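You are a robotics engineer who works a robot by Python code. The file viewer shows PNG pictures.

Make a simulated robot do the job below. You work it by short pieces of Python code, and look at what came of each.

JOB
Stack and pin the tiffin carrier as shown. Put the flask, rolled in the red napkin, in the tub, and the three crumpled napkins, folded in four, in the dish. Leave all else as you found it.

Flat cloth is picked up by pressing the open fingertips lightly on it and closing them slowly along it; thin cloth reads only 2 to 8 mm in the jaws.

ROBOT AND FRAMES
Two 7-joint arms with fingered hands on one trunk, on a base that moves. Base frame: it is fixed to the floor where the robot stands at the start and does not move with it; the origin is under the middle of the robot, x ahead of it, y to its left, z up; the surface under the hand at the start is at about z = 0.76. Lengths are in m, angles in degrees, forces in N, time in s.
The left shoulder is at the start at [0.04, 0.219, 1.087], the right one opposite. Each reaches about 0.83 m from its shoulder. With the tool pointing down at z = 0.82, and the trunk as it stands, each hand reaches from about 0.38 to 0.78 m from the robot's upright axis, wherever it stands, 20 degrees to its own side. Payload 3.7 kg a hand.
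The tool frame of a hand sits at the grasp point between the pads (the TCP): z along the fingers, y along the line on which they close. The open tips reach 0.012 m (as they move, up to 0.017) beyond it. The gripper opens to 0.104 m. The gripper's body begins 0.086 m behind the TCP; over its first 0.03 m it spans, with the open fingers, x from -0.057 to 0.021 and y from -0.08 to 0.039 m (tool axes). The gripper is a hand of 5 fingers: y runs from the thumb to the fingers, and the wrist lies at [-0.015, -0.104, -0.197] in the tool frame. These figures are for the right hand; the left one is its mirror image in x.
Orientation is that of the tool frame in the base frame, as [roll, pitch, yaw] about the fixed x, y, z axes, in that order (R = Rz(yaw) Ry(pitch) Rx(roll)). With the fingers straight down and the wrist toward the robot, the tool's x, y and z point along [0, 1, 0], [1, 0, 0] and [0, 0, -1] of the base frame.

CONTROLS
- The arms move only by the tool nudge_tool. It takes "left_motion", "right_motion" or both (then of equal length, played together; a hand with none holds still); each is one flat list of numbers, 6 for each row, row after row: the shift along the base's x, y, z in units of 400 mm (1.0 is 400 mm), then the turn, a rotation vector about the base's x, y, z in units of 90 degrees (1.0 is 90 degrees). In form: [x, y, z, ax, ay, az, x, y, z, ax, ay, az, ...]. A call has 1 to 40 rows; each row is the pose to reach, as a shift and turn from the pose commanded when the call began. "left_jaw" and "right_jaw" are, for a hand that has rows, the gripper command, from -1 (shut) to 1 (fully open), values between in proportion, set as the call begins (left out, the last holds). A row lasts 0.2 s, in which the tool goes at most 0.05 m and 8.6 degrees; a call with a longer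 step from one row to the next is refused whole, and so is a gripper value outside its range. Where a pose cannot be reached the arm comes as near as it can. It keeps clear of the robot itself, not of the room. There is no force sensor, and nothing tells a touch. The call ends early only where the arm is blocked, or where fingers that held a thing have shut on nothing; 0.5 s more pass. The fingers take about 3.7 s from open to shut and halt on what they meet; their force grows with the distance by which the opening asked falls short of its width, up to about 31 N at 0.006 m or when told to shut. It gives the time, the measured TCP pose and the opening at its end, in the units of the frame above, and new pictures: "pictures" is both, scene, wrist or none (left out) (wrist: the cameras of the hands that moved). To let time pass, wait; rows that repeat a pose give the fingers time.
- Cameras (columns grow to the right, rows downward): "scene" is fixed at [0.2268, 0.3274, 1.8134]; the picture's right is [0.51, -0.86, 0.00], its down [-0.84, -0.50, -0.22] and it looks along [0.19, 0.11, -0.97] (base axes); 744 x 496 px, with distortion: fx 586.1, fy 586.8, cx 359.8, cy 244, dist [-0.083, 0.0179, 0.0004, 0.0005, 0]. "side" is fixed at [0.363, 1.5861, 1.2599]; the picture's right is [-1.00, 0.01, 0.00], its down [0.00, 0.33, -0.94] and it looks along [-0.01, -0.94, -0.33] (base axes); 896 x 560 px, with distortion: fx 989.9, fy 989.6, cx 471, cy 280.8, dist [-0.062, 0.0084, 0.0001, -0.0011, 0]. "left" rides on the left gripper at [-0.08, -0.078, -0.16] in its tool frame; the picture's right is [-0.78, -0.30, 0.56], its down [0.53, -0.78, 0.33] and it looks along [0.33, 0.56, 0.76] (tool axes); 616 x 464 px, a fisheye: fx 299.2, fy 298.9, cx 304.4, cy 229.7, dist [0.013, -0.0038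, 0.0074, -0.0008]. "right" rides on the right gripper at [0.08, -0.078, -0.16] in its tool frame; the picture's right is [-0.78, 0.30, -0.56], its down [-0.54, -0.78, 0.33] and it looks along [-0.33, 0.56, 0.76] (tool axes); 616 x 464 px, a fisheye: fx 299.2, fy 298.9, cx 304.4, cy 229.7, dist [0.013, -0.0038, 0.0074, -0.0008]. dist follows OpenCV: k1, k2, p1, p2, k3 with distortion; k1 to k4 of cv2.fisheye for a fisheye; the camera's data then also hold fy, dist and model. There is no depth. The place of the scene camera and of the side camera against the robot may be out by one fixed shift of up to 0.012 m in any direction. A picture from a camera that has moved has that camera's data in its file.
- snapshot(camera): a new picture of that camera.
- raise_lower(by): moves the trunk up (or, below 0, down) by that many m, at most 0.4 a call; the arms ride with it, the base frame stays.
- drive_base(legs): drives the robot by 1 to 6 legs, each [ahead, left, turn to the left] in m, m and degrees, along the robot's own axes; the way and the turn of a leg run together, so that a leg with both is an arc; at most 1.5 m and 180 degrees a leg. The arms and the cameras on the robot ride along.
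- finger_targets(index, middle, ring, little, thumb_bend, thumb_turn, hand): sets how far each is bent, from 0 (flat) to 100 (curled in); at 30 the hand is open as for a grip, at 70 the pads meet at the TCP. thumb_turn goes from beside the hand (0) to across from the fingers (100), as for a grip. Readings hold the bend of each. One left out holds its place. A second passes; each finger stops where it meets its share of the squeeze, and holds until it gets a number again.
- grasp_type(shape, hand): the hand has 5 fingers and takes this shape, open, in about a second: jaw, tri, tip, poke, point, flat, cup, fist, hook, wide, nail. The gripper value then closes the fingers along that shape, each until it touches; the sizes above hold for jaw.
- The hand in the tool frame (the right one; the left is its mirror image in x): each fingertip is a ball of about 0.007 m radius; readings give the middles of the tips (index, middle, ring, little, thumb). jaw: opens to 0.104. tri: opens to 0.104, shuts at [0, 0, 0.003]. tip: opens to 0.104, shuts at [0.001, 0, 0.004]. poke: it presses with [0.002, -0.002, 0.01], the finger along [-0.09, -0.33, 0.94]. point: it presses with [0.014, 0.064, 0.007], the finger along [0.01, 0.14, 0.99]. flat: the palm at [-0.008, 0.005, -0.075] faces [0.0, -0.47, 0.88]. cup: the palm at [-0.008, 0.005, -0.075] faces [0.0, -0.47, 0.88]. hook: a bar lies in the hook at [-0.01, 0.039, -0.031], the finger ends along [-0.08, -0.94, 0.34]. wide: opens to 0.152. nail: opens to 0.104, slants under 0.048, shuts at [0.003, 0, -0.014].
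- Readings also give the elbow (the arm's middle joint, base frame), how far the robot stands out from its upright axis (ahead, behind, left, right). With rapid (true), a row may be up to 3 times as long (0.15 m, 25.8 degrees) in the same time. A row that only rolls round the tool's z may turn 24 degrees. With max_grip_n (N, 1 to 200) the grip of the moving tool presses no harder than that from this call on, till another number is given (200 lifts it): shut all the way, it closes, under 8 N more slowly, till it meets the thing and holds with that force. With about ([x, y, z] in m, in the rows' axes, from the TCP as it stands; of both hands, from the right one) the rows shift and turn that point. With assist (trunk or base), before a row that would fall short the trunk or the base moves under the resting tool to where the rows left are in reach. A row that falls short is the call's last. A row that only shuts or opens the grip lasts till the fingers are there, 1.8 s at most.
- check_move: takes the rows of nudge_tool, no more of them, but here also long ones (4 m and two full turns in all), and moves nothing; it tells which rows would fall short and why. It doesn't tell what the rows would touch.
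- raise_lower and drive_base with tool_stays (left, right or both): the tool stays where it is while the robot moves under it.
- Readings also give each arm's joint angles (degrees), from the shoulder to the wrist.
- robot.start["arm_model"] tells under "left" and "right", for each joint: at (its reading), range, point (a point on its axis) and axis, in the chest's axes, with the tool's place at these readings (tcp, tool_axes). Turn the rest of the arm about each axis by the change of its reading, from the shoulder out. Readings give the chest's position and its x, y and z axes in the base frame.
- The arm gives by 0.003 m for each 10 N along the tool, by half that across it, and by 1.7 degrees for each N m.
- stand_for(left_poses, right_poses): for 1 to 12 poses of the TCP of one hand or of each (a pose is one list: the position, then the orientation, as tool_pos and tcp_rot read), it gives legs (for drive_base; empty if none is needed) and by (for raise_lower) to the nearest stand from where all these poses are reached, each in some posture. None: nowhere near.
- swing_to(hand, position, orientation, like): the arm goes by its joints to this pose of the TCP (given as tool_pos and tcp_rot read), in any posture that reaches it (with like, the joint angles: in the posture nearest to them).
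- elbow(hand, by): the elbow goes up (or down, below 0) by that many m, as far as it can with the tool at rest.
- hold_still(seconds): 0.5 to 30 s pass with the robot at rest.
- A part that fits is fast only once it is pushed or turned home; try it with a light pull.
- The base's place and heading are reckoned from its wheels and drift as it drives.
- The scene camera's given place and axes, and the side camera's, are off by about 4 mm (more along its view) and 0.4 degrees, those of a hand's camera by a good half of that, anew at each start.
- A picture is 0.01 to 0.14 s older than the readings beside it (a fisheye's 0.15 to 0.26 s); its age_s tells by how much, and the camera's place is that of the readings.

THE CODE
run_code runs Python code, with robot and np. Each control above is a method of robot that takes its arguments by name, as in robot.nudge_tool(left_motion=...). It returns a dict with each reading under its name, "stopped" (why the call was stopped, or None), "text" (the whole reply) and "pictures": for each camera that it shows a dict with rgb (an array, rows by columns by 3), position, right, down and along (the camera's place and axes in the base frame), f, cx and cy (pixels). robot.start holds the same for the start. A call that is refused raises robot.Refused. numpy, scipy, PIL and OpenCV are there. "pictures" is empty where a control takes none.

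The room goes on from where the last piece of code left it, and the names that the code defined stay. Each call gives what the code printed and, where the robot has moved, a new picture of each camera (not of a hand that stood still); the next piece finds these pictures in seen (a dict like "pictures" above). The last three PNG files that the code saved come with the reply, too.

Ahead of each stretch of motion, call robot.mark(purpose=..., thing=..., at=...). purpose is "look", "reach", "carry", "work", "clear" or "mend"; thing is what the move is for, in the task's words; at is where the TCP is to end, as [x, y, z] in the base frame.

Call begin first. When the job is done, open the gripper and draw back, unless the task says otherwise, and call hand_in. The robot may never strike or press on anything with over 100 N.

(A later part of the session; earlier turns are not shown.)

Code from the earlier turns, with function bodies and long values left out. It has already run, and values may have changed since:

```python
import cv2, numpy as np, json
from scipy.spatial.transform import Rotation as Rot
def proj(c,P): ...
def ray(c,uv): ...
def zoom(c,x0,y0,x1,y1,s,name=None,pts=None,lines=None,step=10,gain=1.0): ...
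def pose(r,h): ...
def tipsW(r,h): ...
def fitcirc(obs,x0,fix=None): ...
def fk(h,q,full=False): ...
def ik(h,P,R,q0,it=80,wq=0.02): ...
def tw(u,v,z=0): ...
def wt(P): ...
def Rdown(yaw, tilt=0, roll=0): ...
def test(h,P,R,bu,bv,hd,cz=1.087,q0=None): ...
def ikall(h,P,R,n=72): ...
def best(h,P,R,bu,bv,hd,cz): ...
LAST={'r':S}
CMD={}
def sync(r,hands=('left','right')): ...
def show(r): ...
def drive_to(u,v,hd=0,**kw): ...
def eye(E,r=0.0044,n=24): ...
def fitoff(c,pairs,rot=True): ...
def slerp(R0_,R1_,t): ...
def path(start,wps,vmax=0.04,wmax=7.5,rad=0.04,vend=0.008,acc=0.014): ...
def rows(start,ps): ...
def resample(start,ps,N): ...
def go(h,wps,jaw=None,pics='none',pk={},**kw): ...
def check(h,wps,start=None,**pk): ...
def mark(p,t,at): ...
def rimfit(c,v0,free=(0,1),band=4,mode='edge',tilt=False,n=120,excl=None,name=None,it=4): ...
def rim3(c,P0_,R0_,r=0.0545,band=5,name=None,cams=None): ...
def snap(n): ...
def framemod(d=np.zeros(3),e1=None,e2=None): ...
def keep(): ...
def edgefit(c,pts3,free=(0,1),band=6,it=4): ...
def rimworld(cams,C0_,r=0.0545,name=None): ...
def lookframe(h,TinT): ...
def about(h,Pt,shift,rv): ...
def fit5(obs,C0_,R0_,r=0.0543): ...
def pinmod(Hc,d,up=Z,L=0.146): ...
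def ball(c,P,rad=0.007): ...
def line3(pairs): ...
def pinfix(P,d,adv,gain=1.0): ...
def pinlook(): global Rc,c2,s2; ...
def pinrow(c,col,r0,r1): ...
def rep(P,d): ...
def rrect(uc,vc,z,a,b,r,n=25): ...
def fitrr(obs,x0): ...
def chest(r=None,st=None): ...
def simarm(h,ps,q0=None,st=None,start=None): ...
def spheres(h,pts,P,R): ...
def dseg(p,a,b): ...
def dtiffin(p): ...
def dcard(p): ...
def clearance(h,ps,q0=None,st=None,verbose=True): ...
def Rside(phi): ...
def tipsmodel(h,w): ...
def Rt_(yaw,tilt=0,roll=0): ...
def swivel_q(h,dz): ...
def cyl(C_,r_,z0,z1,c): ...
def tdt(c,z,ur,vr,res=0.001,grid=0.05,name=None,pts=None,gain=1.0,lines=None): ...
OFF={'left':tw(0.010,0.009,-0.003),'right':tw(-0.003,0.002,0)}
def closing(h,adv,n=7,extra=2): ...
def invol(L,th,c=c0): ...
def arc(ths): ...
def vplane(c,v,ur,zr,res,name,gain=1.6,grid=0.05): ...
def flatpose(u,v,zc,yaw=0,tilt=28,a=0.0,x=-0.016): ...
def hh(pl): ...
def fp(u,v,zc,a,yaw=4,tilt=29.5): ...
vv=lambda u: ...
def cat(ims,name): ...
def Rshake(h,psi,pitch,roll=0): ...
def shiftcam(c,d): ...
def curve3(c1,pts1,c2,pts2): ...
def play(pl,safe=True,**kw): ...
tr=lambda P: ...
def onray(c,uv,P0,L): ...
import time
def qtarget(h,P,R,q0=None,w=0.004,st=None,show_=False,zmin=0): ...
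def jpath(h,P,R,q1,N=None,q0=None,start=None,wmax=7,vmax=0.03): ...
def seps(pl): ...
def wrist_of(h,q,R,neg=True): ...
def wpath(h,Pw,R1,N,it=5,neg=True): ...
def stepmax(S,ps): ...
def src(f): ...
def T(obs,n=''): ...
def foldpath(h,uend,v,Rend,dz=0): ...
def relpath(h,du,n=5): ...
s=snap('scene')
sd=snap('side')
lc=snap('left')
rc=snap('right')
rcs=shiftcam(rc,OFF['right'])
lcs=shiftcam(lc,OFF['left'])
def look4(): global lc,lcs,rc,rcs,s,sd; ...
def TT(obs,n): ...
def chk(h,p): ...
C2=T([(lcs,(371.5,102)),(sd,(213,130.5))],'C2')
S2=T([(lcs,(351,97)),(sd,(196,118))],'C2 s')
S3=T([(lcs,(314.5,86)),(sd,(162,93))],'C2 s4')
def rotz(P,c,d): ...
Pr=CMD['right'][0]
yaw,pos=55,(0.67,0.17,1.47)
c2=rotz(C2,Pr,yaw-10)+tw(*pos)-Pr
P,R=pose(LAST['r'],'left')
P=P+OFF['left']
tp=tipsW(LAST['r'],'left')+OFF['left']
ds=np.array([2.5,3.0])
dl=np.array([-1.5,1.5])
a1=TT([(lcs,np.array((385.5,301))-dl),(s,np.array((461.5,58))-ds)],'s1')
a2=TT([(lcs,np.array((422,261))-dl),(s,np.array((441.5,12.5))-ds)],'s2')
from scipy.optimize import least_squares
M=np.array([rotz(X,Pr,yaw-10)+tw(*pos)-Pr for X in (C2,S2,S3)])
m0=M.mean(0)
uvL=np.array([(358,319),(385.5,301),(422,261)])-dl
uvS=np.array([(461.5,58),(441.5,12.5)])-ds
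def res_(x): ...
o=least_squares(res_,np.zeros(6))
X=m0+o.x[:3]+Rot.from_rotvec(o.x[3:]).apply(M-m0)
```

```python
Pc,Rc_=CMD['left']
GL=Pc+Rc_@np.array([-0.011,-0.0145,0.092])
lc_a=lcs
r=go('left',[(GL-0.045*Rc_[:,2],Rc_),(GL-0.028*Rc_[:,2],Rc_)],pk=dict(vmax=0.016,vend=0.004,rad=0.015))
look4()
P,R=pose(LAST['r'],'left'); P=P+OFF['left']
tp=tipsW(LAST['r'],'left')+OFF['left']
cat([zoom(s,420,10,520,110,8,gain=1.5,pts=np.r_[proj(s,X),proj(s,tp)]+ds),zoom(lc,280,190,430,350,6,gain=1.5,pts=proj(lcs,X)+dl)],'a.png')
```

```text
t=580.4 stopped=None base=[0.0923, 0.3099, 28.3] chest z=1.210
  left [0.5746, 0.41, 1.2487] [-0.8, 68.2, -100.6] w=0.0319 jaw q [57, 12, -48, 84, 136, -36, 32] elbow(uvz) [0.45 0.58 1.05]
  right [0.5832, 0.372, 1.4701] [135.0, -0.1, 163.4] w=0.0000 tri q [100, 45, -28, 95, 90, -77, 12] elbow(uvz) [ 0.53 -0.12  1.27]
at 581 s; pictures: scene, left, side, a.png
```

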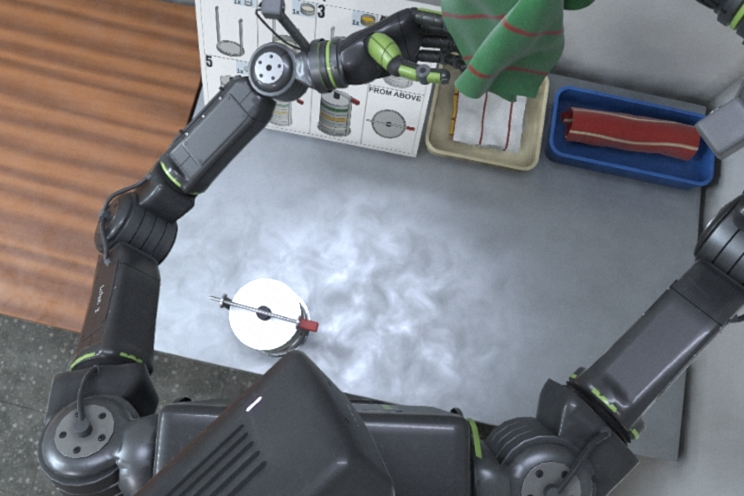

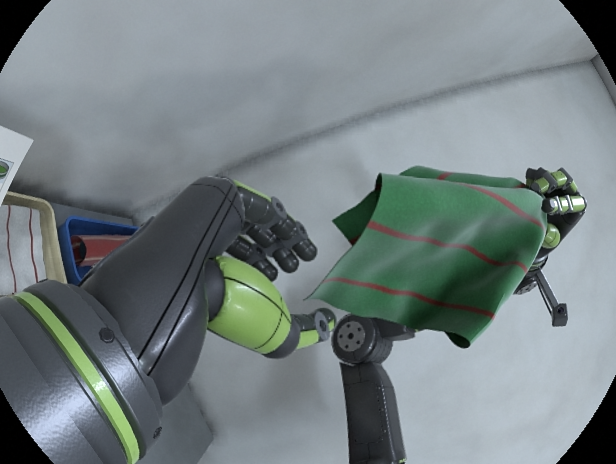

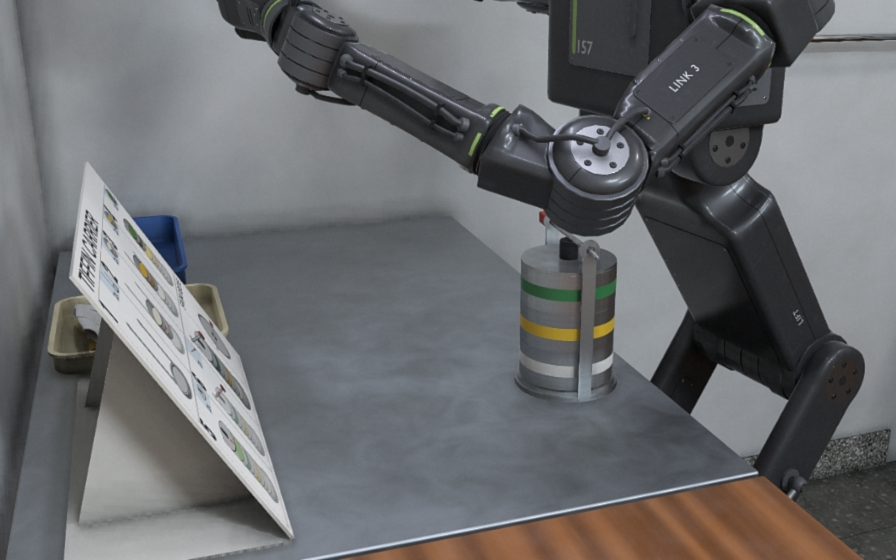

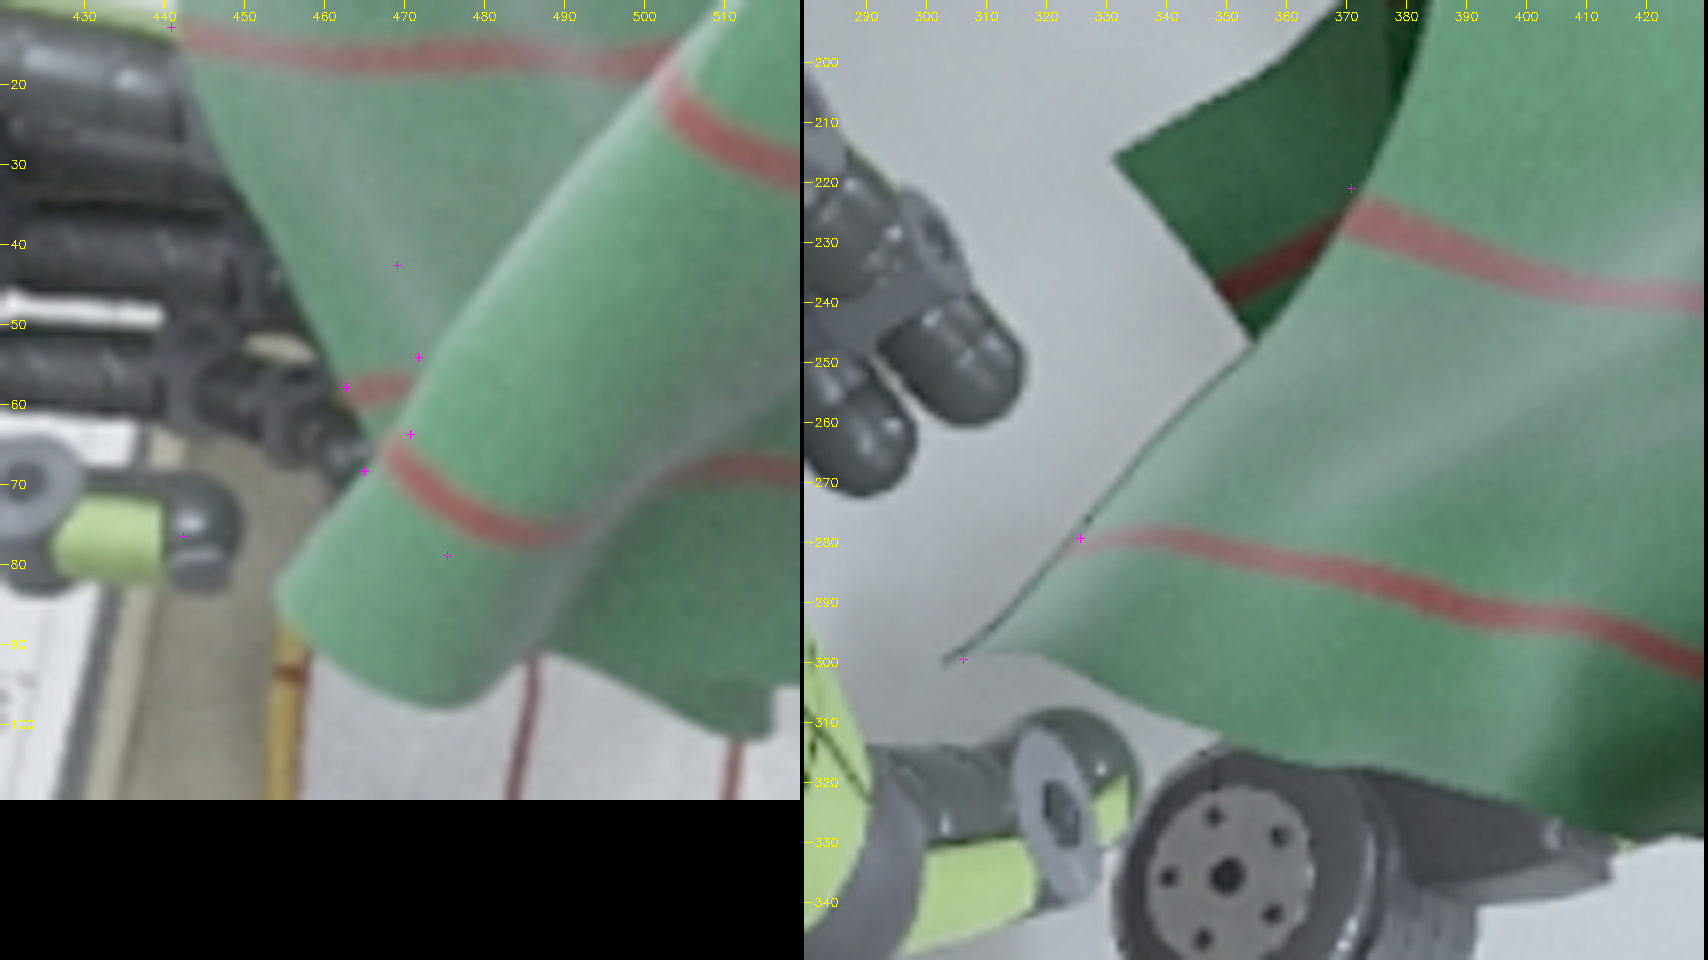

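```python
x1=TT([(lc_a,np.array((358,319))-dl),(lcs,np.array((303,300.5))-dl)],'C2')
x2=TT([(lc_a,np.array((385.5,301))-dl),(lcs,np.array((324,281))-dl),(s,np.array((462,59))-ds)],'s1')
Pc,Rc_=CMD['left']
GL=Pc+Rc_@np.array([0.0,0.001,0.028])
r=go('left',[(GL,Rc_)],pk=dict(vmax=0.008,vend=0.003))
lc1=snap('left')
r=play({'left':closing('left',0.0,n=3,extra=4)},jaw={'left':-1},max_grip_n=20)
look4()
cat([zoom(lc1,250,190,400,350,5,gain=1.5),zoom(lc,250,190,400,350,5,gain=1.5)],'a.png')
```

```text
C2 [0.6681 0.1804 1.2338] [[-0.0, 0.1], [0.0, -0.1]]
    tool [0.0216 0.0024 0.0245]
s1 [0.678  0.2019 1.2567] [[-3.0, 2.3], [3.3, -1.2], [-0.0, -1.1]]
    tool [-0.0084  0.0009  0.0111]
t=582.8 stopped=None base=[0.0923, 0.3099, 28.3] chest z=1.210
  left [0.5713, 0.3843, 1.2591] [-0.8, 68.2, -100.6] w=0.0319 jaw q [59, 10, -50, 86, 134, -32, 35] elbow(uvz) [0.45 0.57 1.06]
  right [0.5832, 0.3721, 1.4702] [135.0, -0.1, 163.4] w=0.0000 tri q [100, 45, -28, 95, 90, -77, 12] elbow(uvz) [ 0.53 -0.12  1.27]
t=585.6 stopped=None base=[0.0923, 0.3099, 28.3] chest z=1.210
  left [0.5713, 0.3846, 1.2591] [-0.8, 68.2, -100.6] w=0.0000 jaw q [59, 10, -50, 86, 134, -32, 35] elbow(uvz) [0.45 0.57 1.06]
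  right [0.5831, 0.3723, 1.4701] [135.0, -0.1, 163.5] w=0.0000 tri q [100, 45, -28, 95, 90, -77, 12] elbow(uvz) [ 0.53 -0.12  1.27]
at 586 s; pictures: scene, left, side, a.png
```

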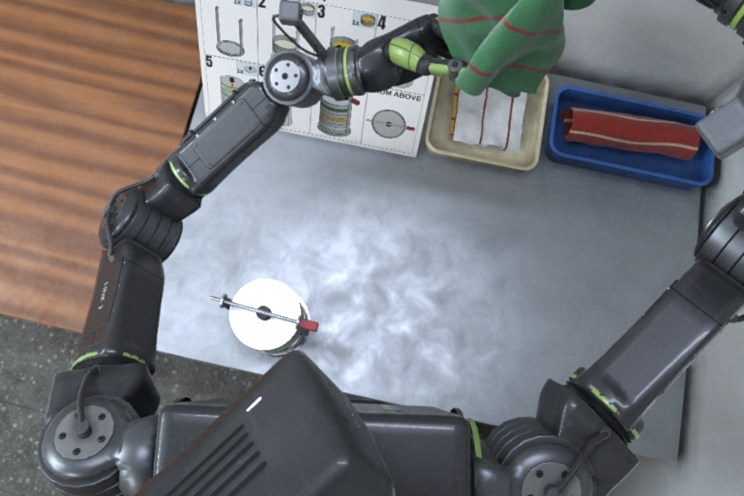

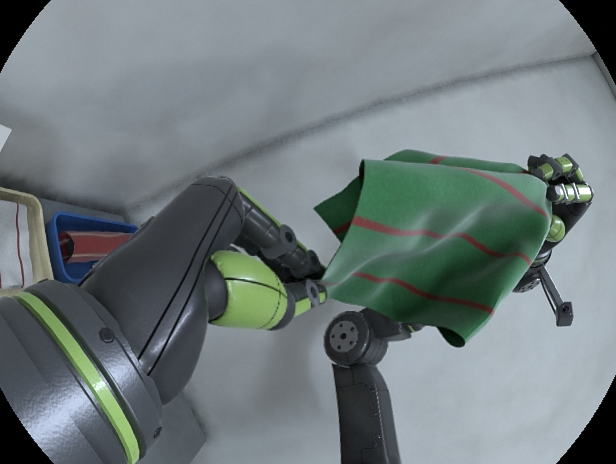

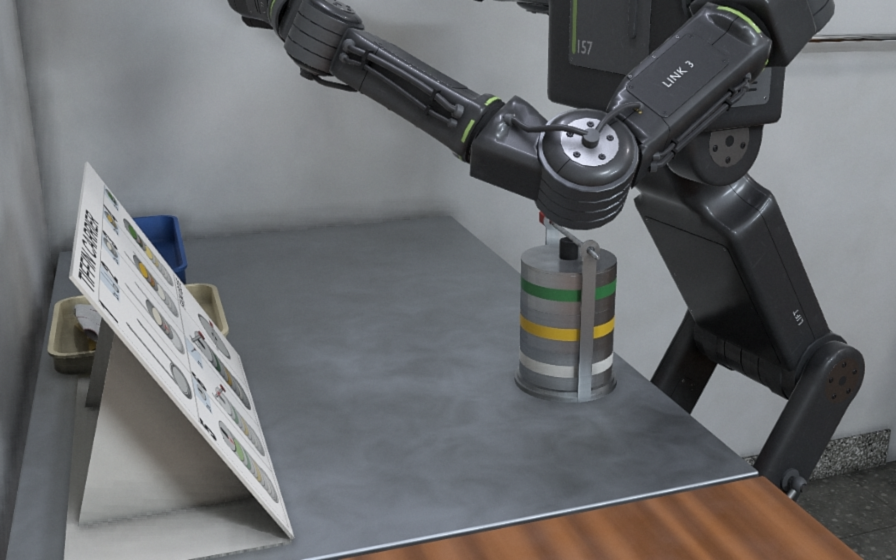

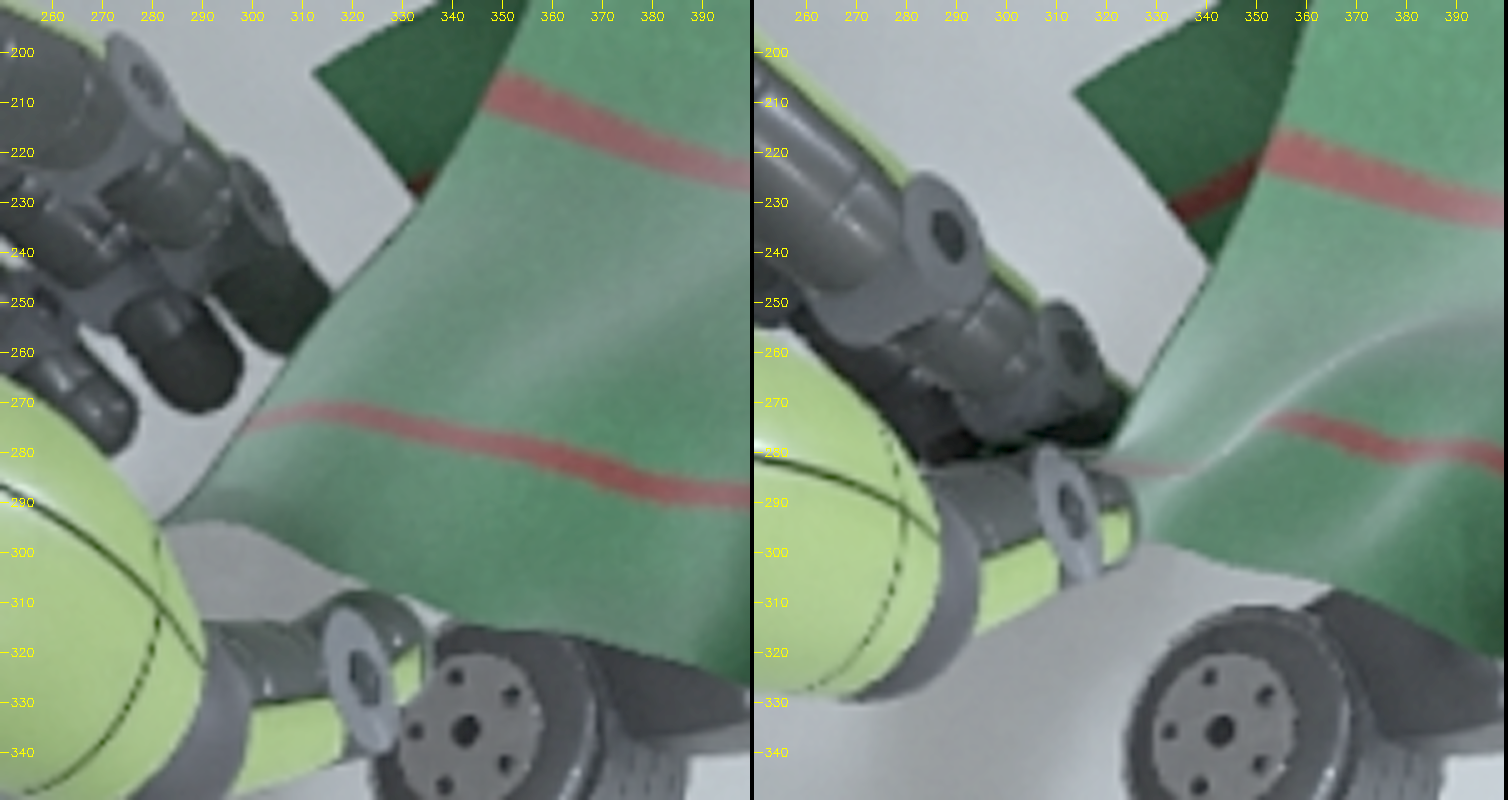

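```python
pr=path(CMD['right'],[(tw(0.675,0.06,1.42),Rt_(55,45)),(tw(0.695,0.0,1.31),Rt_(50,45)),(tw(0.705,-0.005,1.225),Rt_(45,45))],vmax=0.022,wmax=4,vend=0.006,acc=0.005,rad=0.05)
pl_=path(CMD['left'],[(tw(0.735,0.185,1.275),Rt_(-55,45))],vmax=0.02,wmax=6,vend=0.005,acc=0.005)
pl={'left':pl_,'right':pr}
print(len(pl_),len(pr),hh(pl),seps(pl))
for h in pl: clearance(h,pl[h])
mark('work','green napkin',tw(0.735,0.185,1.275))
r=play(pl)
look4()
cat([zoom(lc,200,150,560,464,2.6,gain=1.5),zoom(rc,60,150,400,464,2.6,gain=1.5)],'a.png')
```

```text
19 17 (0.123, 'tips', 'tips', 10) [0.21  0.206 0.202 0.2   0.199 0.198 0.196 0.194 0.191 0.189 0.188 0.188 0.189 0.19  0.191 0.193 0.196 0.199 0.201]
left clear {'tiffin': (0.087, 'elbow', 0), 'wall': (0.543, 'knuckle', 18), 'card': (0.24, 'wrist', 0), 'table': (0.238, 'elbow', 0)} ikerr 0.000 end q [93, 16, -70, 89, 76, -30, 16] elbow [0.48 0.6  1.23]
right clear {'tiffin': (0.36, 'upper', 16), 'wall': (0.048, 'elbow', 11), 'card': (0.401, 'knuckle', 16), 'table': (0.249, 'elbow', 16)} ikerr 0.000 end q [15, 62, 27, 112, 100, -60, -18] elbow [ 0.37 -0.22  1.08]
t=590.1 stopped=None base=[0.0923, 0.3099, 28.3] chest z=1.212
  left [0.641, 0.4069, 1.2751] [135.3, 0.2, 53.7] w=0.0000 jaw q [94, 16, -70, 88, 75, -30, 17] elbow(uvz) [0.48 0.6  1.24]
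  right [0.6713, 0.2175, 1.2248] [135.0, 0.0, 153.6] w=0.0000 tri q [16, 60, 27, 112, 100, -62, -19] elbow(uvz) [ 0.37 -0.21  1.07]
at 591 s; pictures: scene, right, left, side, a.png
```

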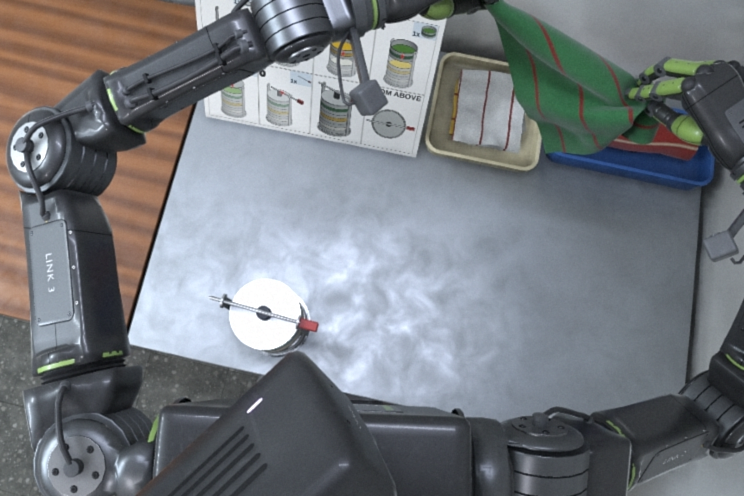

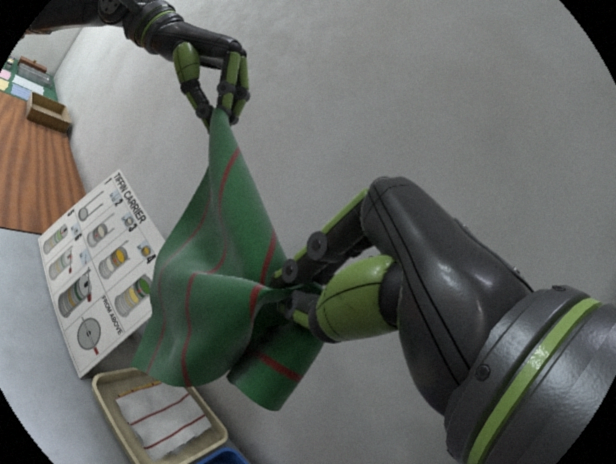

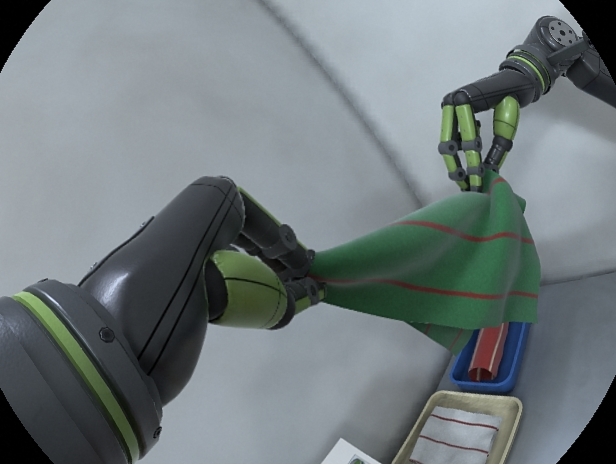

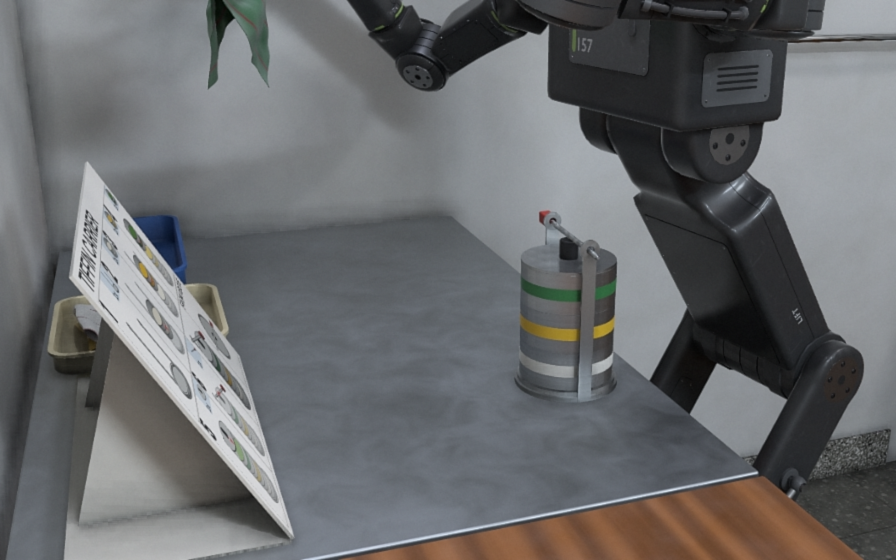

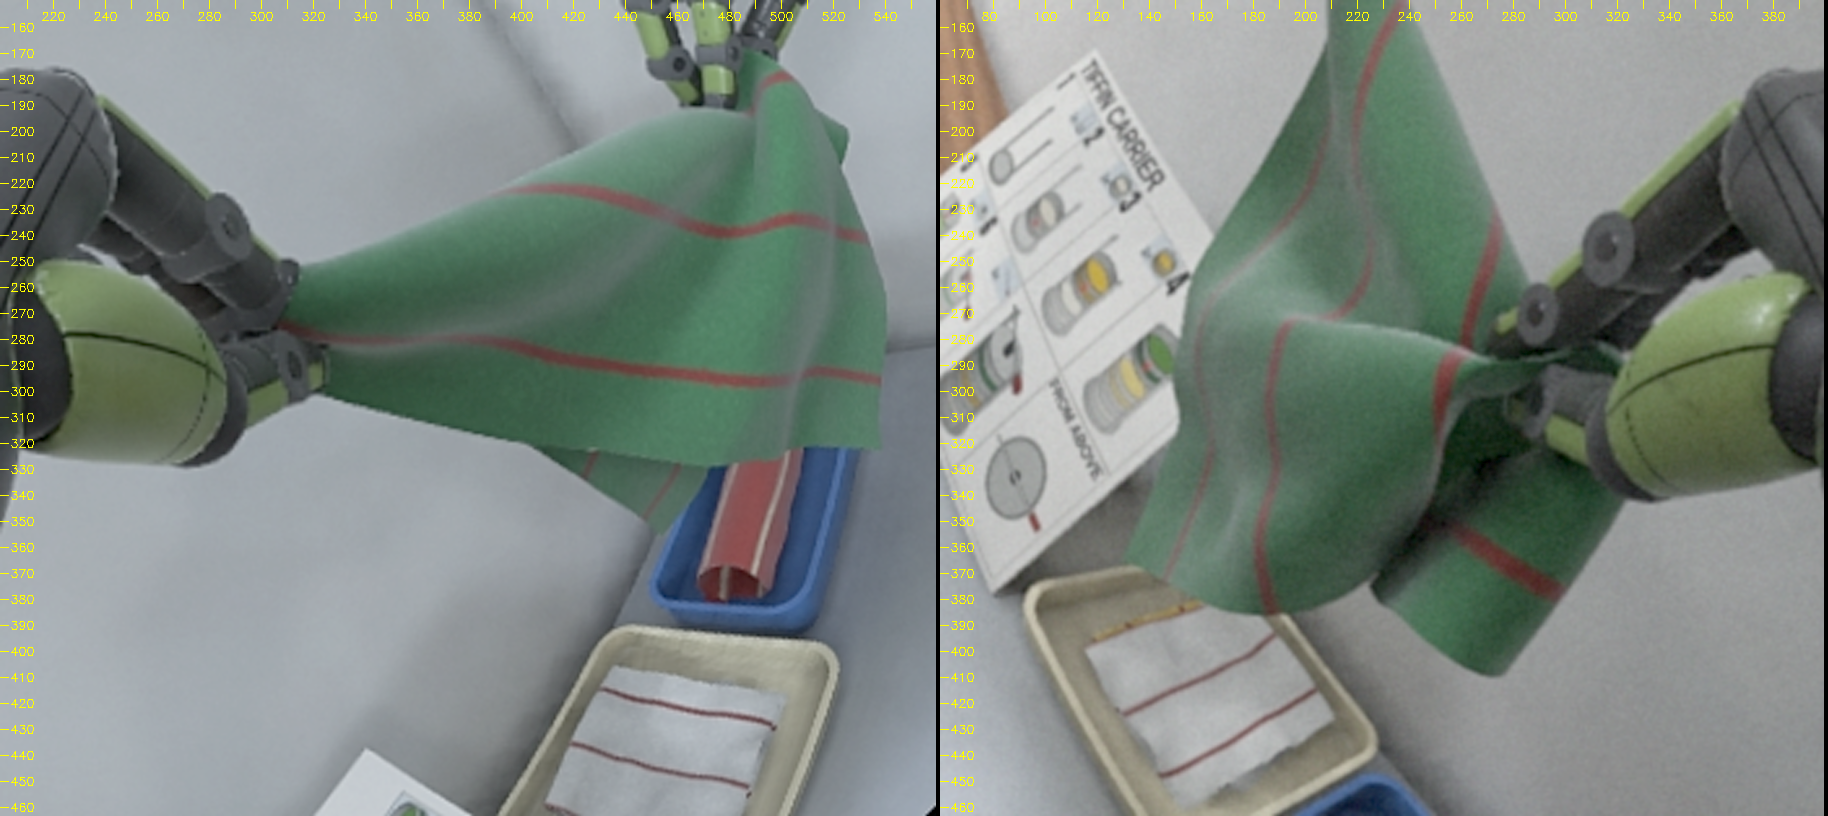

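```python
Pq,Rq=CMD['right']
pr=[(Pq+tw(-0.002*k,-0.003*k,0.001*k),Rq) for k in range(1,5)]
pr+=path(pr[-1],[(tw(0.68,-0.045,1.20),slerp(Rq,Rshake('right',80,32),0.3)),(tw(0.70,-0.01,1.08),Rshake('right',80,32))],vmax=0.02,wmax=5,vend=0.005,acc=0.005)
clearance('right',pr); print(len(pr),hh({'right':pr}))
mark('reach','green napkin',tw(0.70,0.10,1.04))
r=play({'right':pr},jaw={'right':0.028/0.052-1})
look4()
cat([zoom(rc,0,20,360,400,2.4,gain=1.5),zoom(sd,130,0,330,230,4,gain=1.5)],'a.png')
```

```text
right clear {'tiffin': (0.352, 'upper', 19), 'wall': (0.065, 'elbow', 3), 'card': (0.335, 'knuckle', 19), 'table': (0.196, 'elbow', 19)} ikerr 0.000 end q [-4, 52, 29, 114, 85, -63, 45] elbow [ 0.32 -0.2   1.02]
20 (0.142, 'tips', 'tips', 0)
t=595.8 stopped=None base=[0.0923, 0.3099, 28.3] chest z=1.212
  left [0.6399, 0.407, 1.2749] [135.3, 0.2, 53.7] w=0.0000 jaw q [94, 16, -70, 88, 75, -30, 17] elbow(uvz) [0.48 0.6  1.24]
  right [0.6679, 0.2111, 1.0798] [179.8, -58.0, 98.5] w=0.0285 tri q [-4, 52, 30, 113, 85, -63, 44] elbow(uvz) [ 0.31 -0.2   1.02]
at 597 s; pictures: scene, right, side, a.png
```

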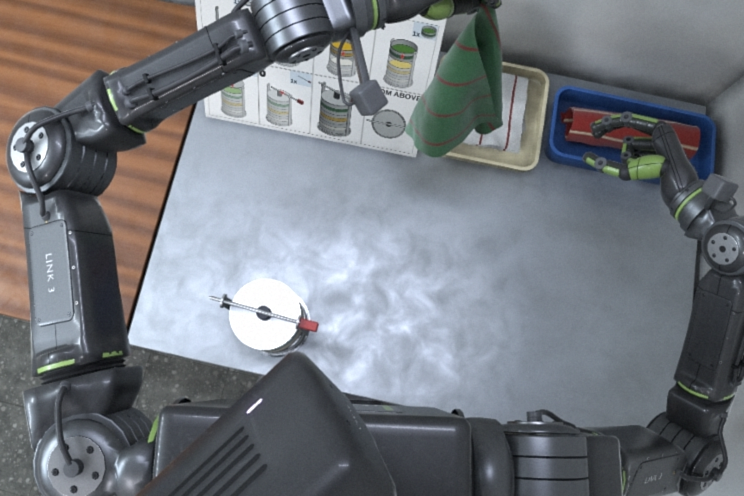

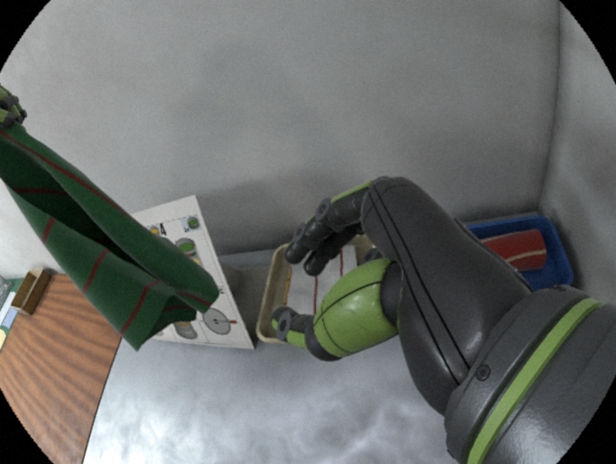

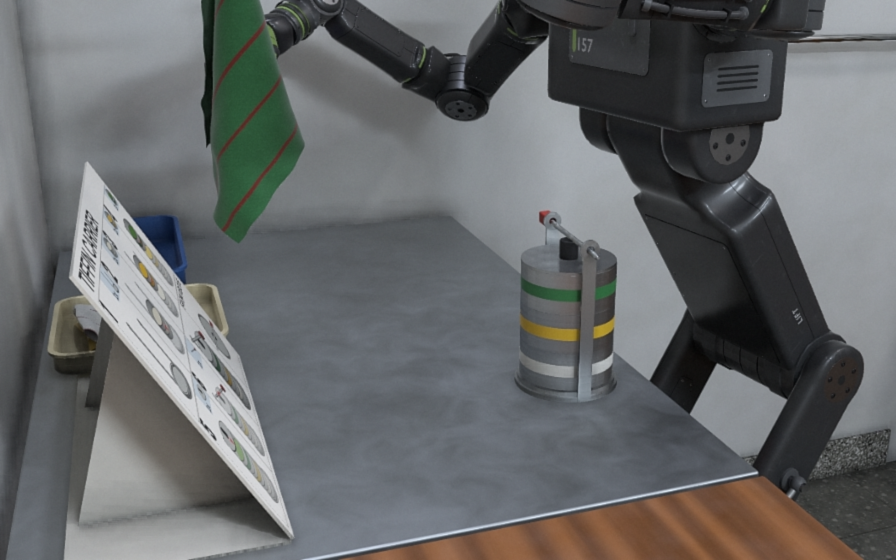

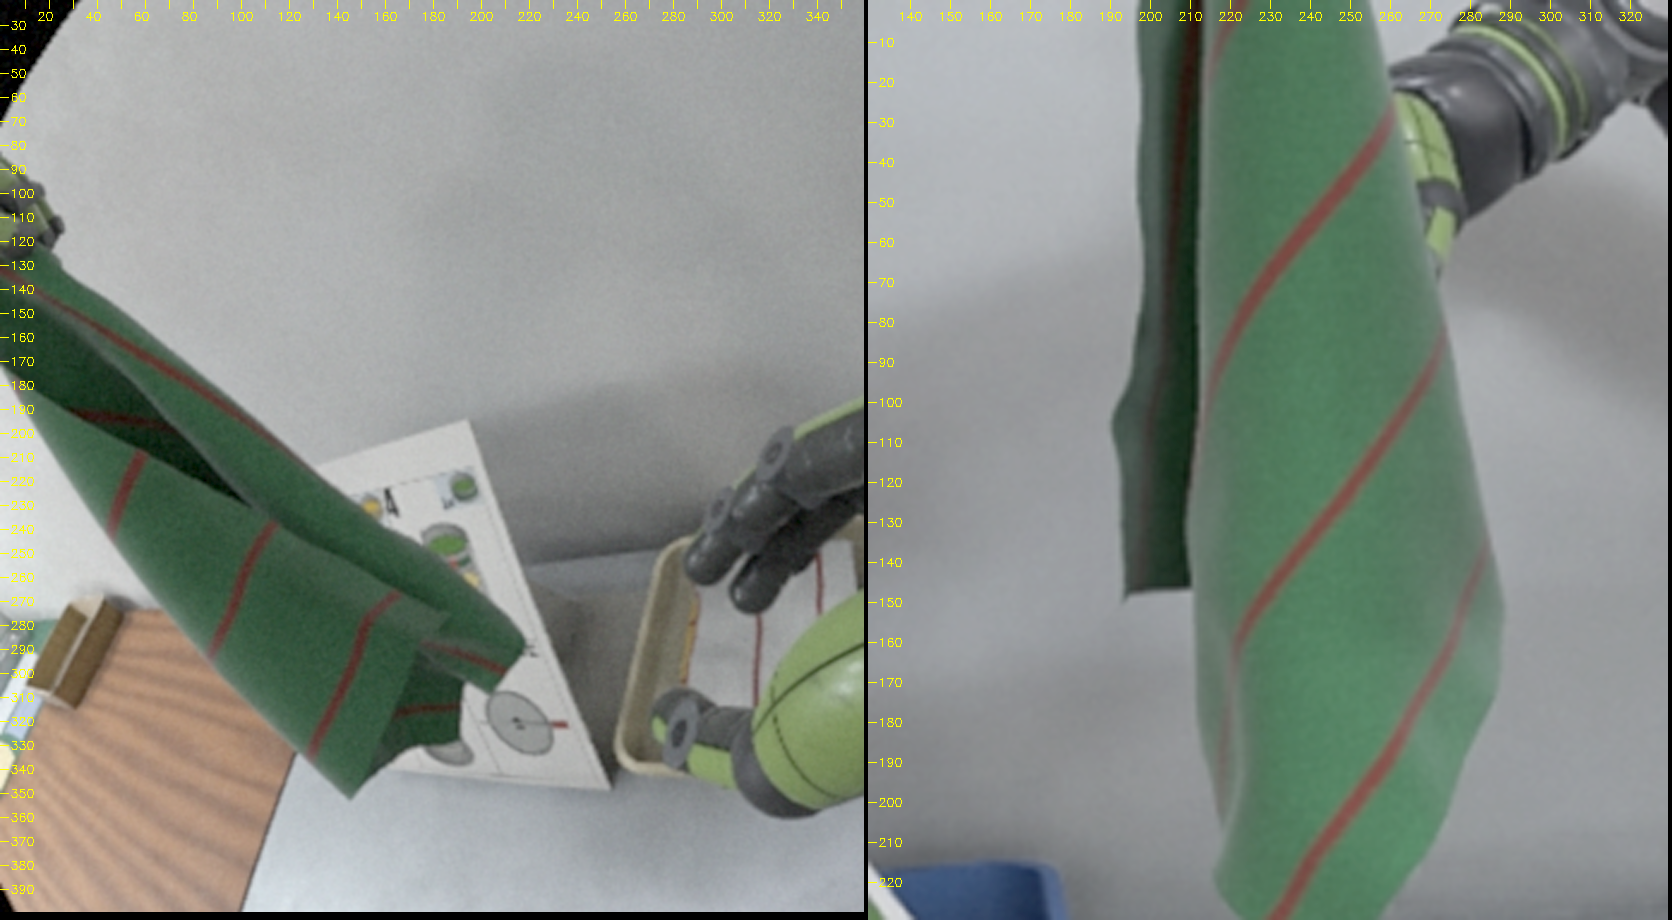

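```python
zoom(rc,90,220,240,370,7,gain=1.9,name='a.png')
zoom(s,395,40,525,170,8,gain=1.7,name='b.png')
zoom(lc,280,230,560,464,4,gain=1.6,name='c.png')
```

```text
at 597 s; pictures: a.png, b.png, c.png
```

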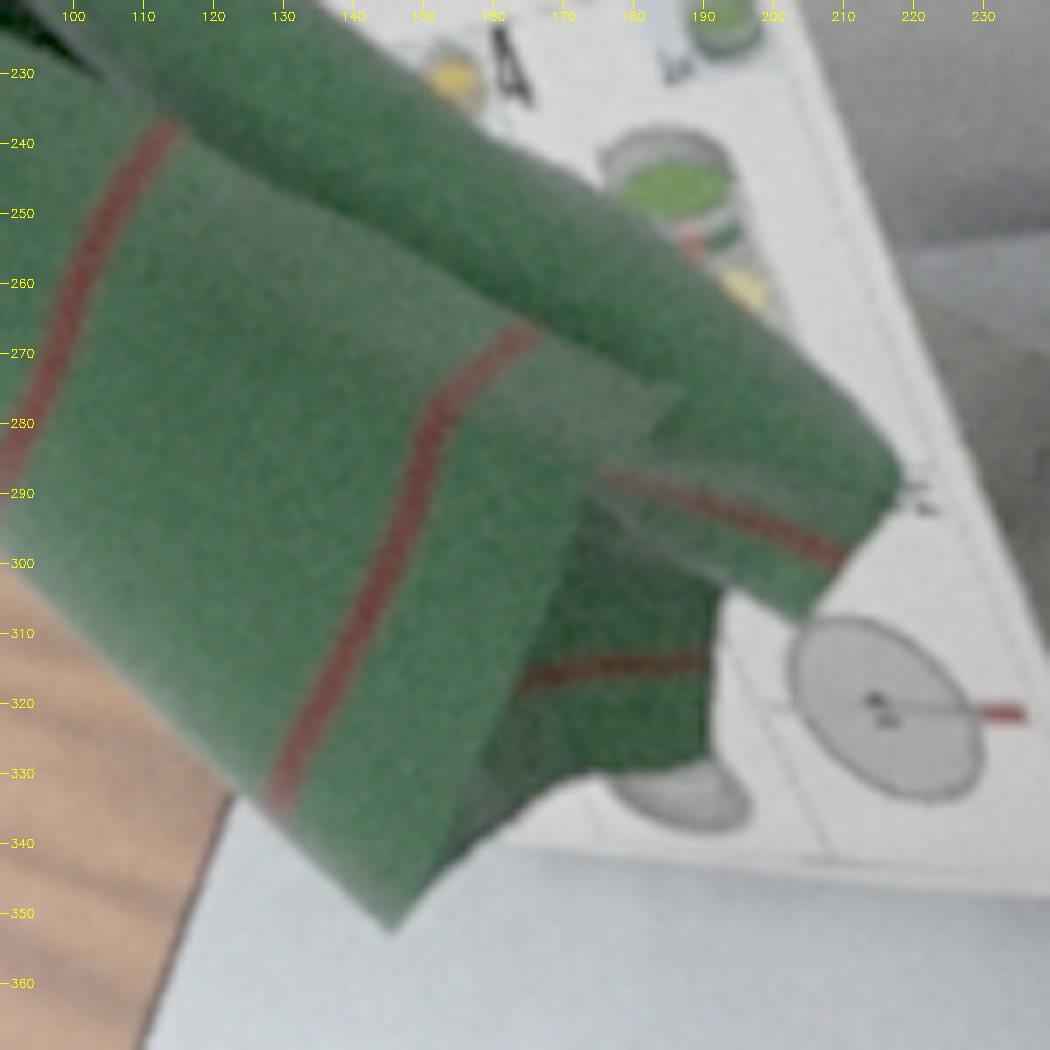

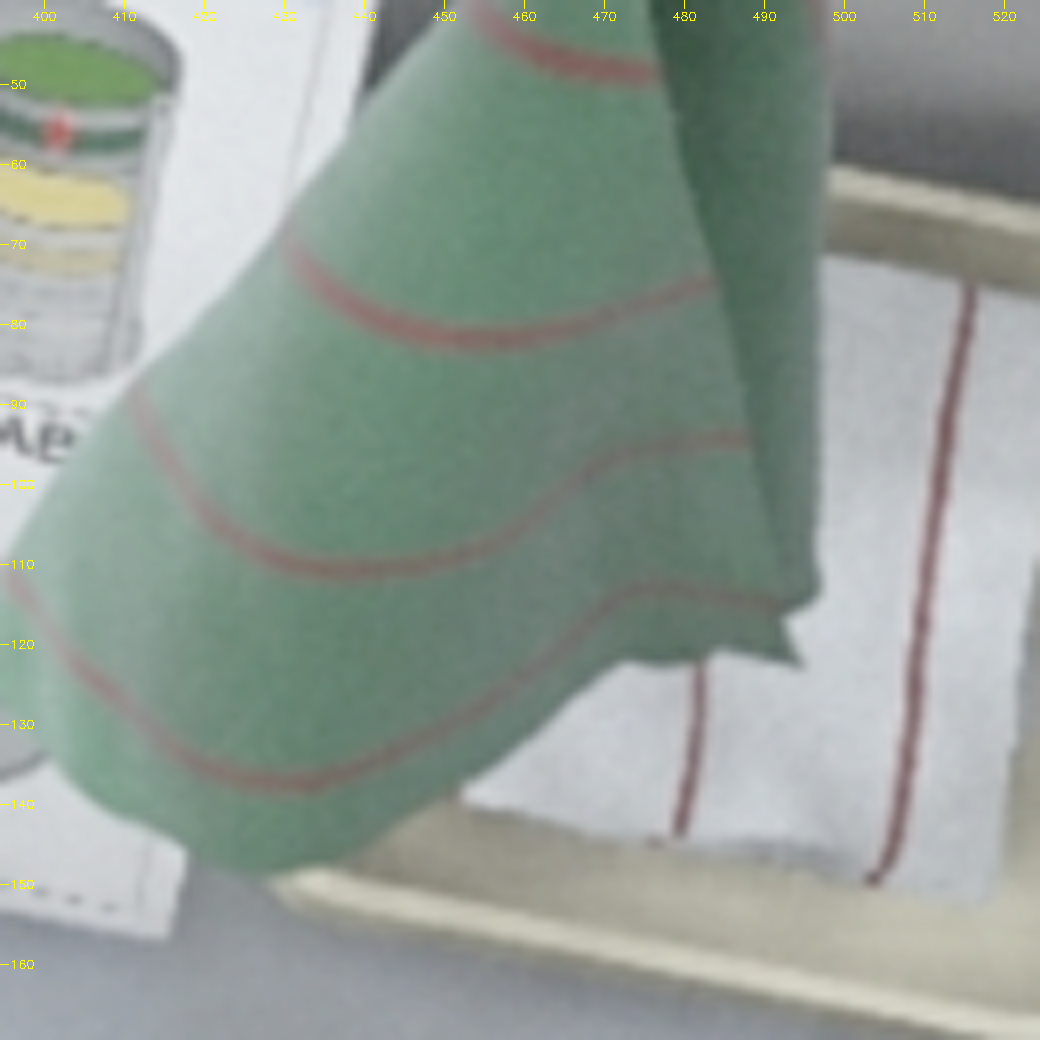

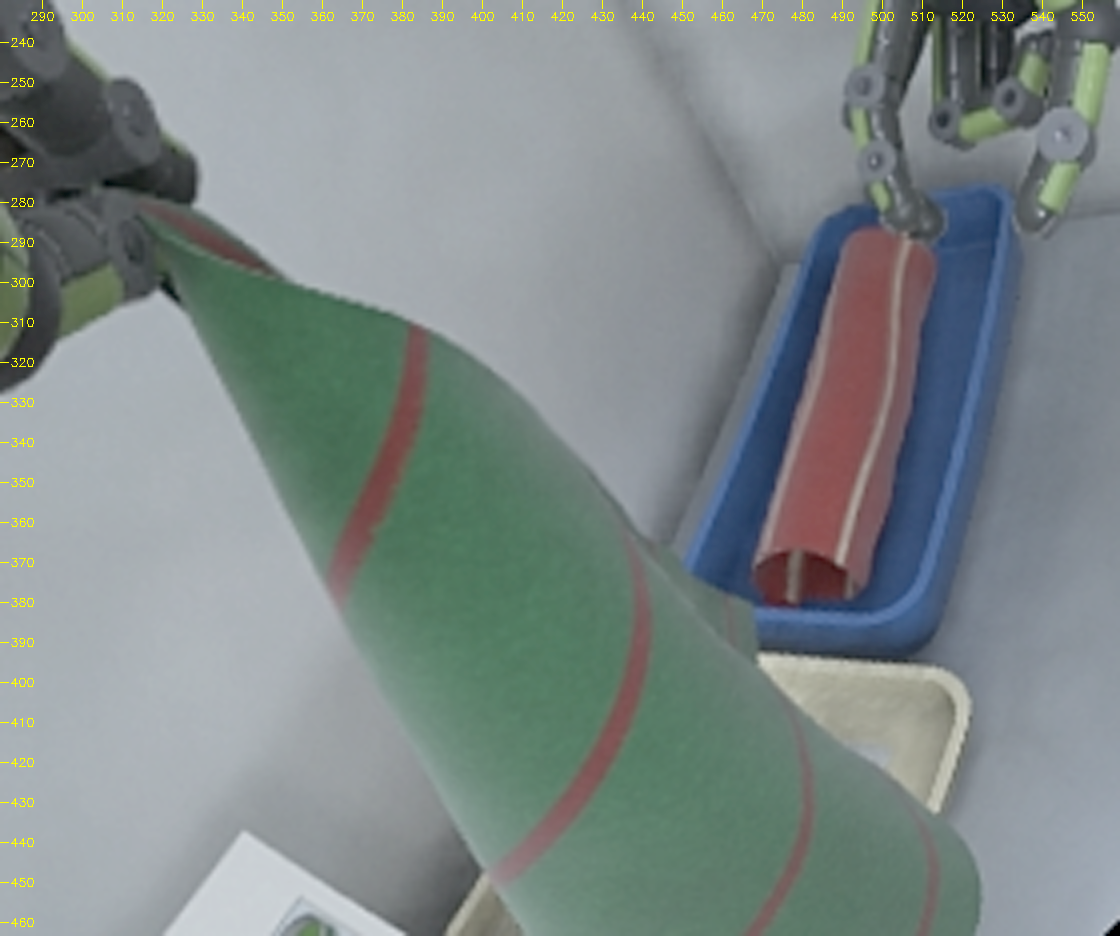

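```python
P,R=pose(LAST['r'],'right'); P=P+OFF['right']
K0=T([(rcs,(187.5,275.5)),(s,(495,122.5))],'C3')
K1=T([(rcs,(166,266)),(s,(492,115))],'s1 end')
K2=T([(rcs,(114,236.5)),(s,(488.5,94))],'s2 end')
K3=T([(rcs,(60,208)),(s,(484,75))],'s3 end')
T([(rcs,(146,353)),(s,(428,149)),(sd,(288,165))],'fold low')
T([(rcs,(204,309)),(sd,(194,150))],'C1?')
T([(rcs,(219,288)),(sd,(194,150))],'fold?')
T([(rcs,(219,288)),(s,(497,114))],'fold?')
T([(rcs,(191,330)),(sd,(237,243))],'bottom')
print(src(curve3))
tp=tipsW(LAST['r'],'right')+OFF['right']
cat([zoom(s,565,100,645,180,8,gain=1.5,pts=proj(s,tp)),zoom(rc,260,230,350,350,6,gain=1.5,pts=proj(rcs,tp)),zoom(sd,180,80,300,250,4,gain=1.6,pts=proj(sd,np.array([K0,K1,K2])))],'a.png')
```

```text
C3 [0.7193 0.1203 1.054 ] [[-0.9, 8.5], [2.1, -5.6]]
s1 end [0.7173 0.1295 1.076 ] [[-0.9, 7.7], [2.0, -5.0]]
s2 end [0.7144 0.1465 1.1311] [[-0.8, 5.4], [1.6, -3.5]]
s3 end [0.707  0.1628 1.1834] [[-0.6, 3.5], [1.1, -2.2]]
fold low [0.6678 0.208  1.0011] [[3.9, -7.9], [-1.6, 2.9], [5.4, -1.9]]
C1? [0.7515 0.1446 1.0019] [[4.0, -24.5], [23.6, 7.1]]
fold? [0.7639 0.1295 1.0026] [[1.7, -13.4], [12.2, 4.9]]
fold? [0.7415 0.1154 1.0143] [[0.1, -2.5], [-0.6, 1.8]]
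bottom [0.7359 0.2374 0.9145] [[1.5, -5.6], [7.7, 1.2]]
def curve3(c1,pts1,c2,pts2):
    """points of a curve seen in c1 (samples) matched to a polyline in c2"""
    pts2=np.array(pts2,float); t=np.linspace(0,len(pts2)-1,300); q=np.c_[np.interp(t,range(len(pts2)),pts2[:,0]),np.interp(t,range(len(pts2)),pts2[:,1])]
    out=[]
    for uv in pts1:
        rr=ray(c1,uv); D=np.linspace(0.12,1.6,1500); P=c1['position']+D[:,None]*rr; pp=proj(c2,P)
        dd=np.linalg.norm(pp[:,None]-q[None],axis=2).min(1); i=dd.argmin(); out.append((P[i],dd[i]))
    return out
at 597 s; pictures: a.png
```

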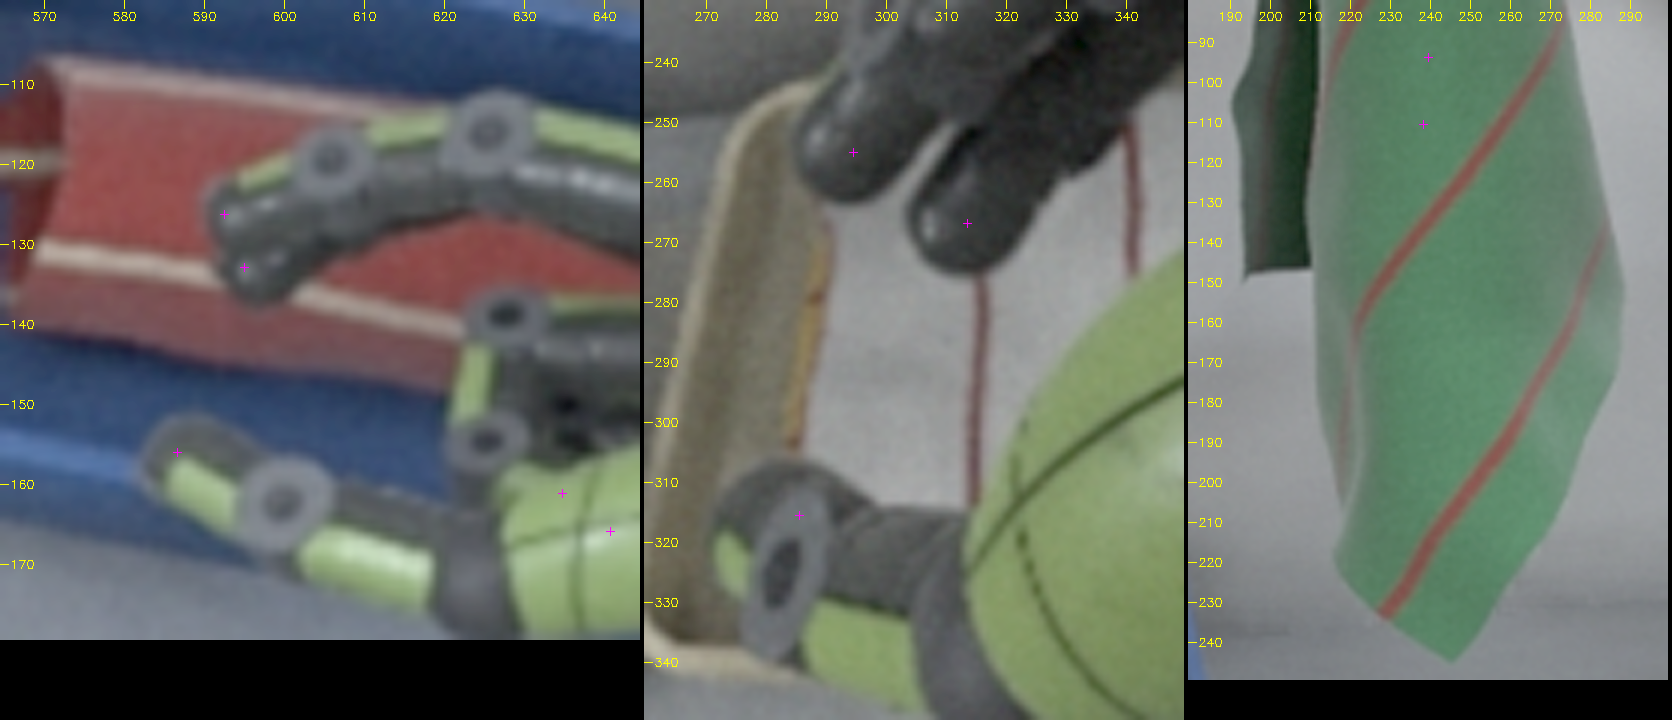

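```python
rc_old,s_old,sd_old=rc,s,sd
time.sleep(2.0)
look4(); rc_a,s_a,sd_a=rc,s,sd
time.sleep(0.6)
look4()
cat([zoom(c,130,240,240,360,5,gain=1.9) for c in (rc_old,rc_a,rc)],'a.png')
cat([zoom(c,440,70,520,150,7,gain=1.7) for c in (s_old,s_a,s)],'b.png')
cat([zoom(c,180,80,300,250,4,gain=1.6) for c in (sd_old,sd_a,sd)],'c.png')
```

```text
at 602 s; pictures: a.png, b.png, c.png
```

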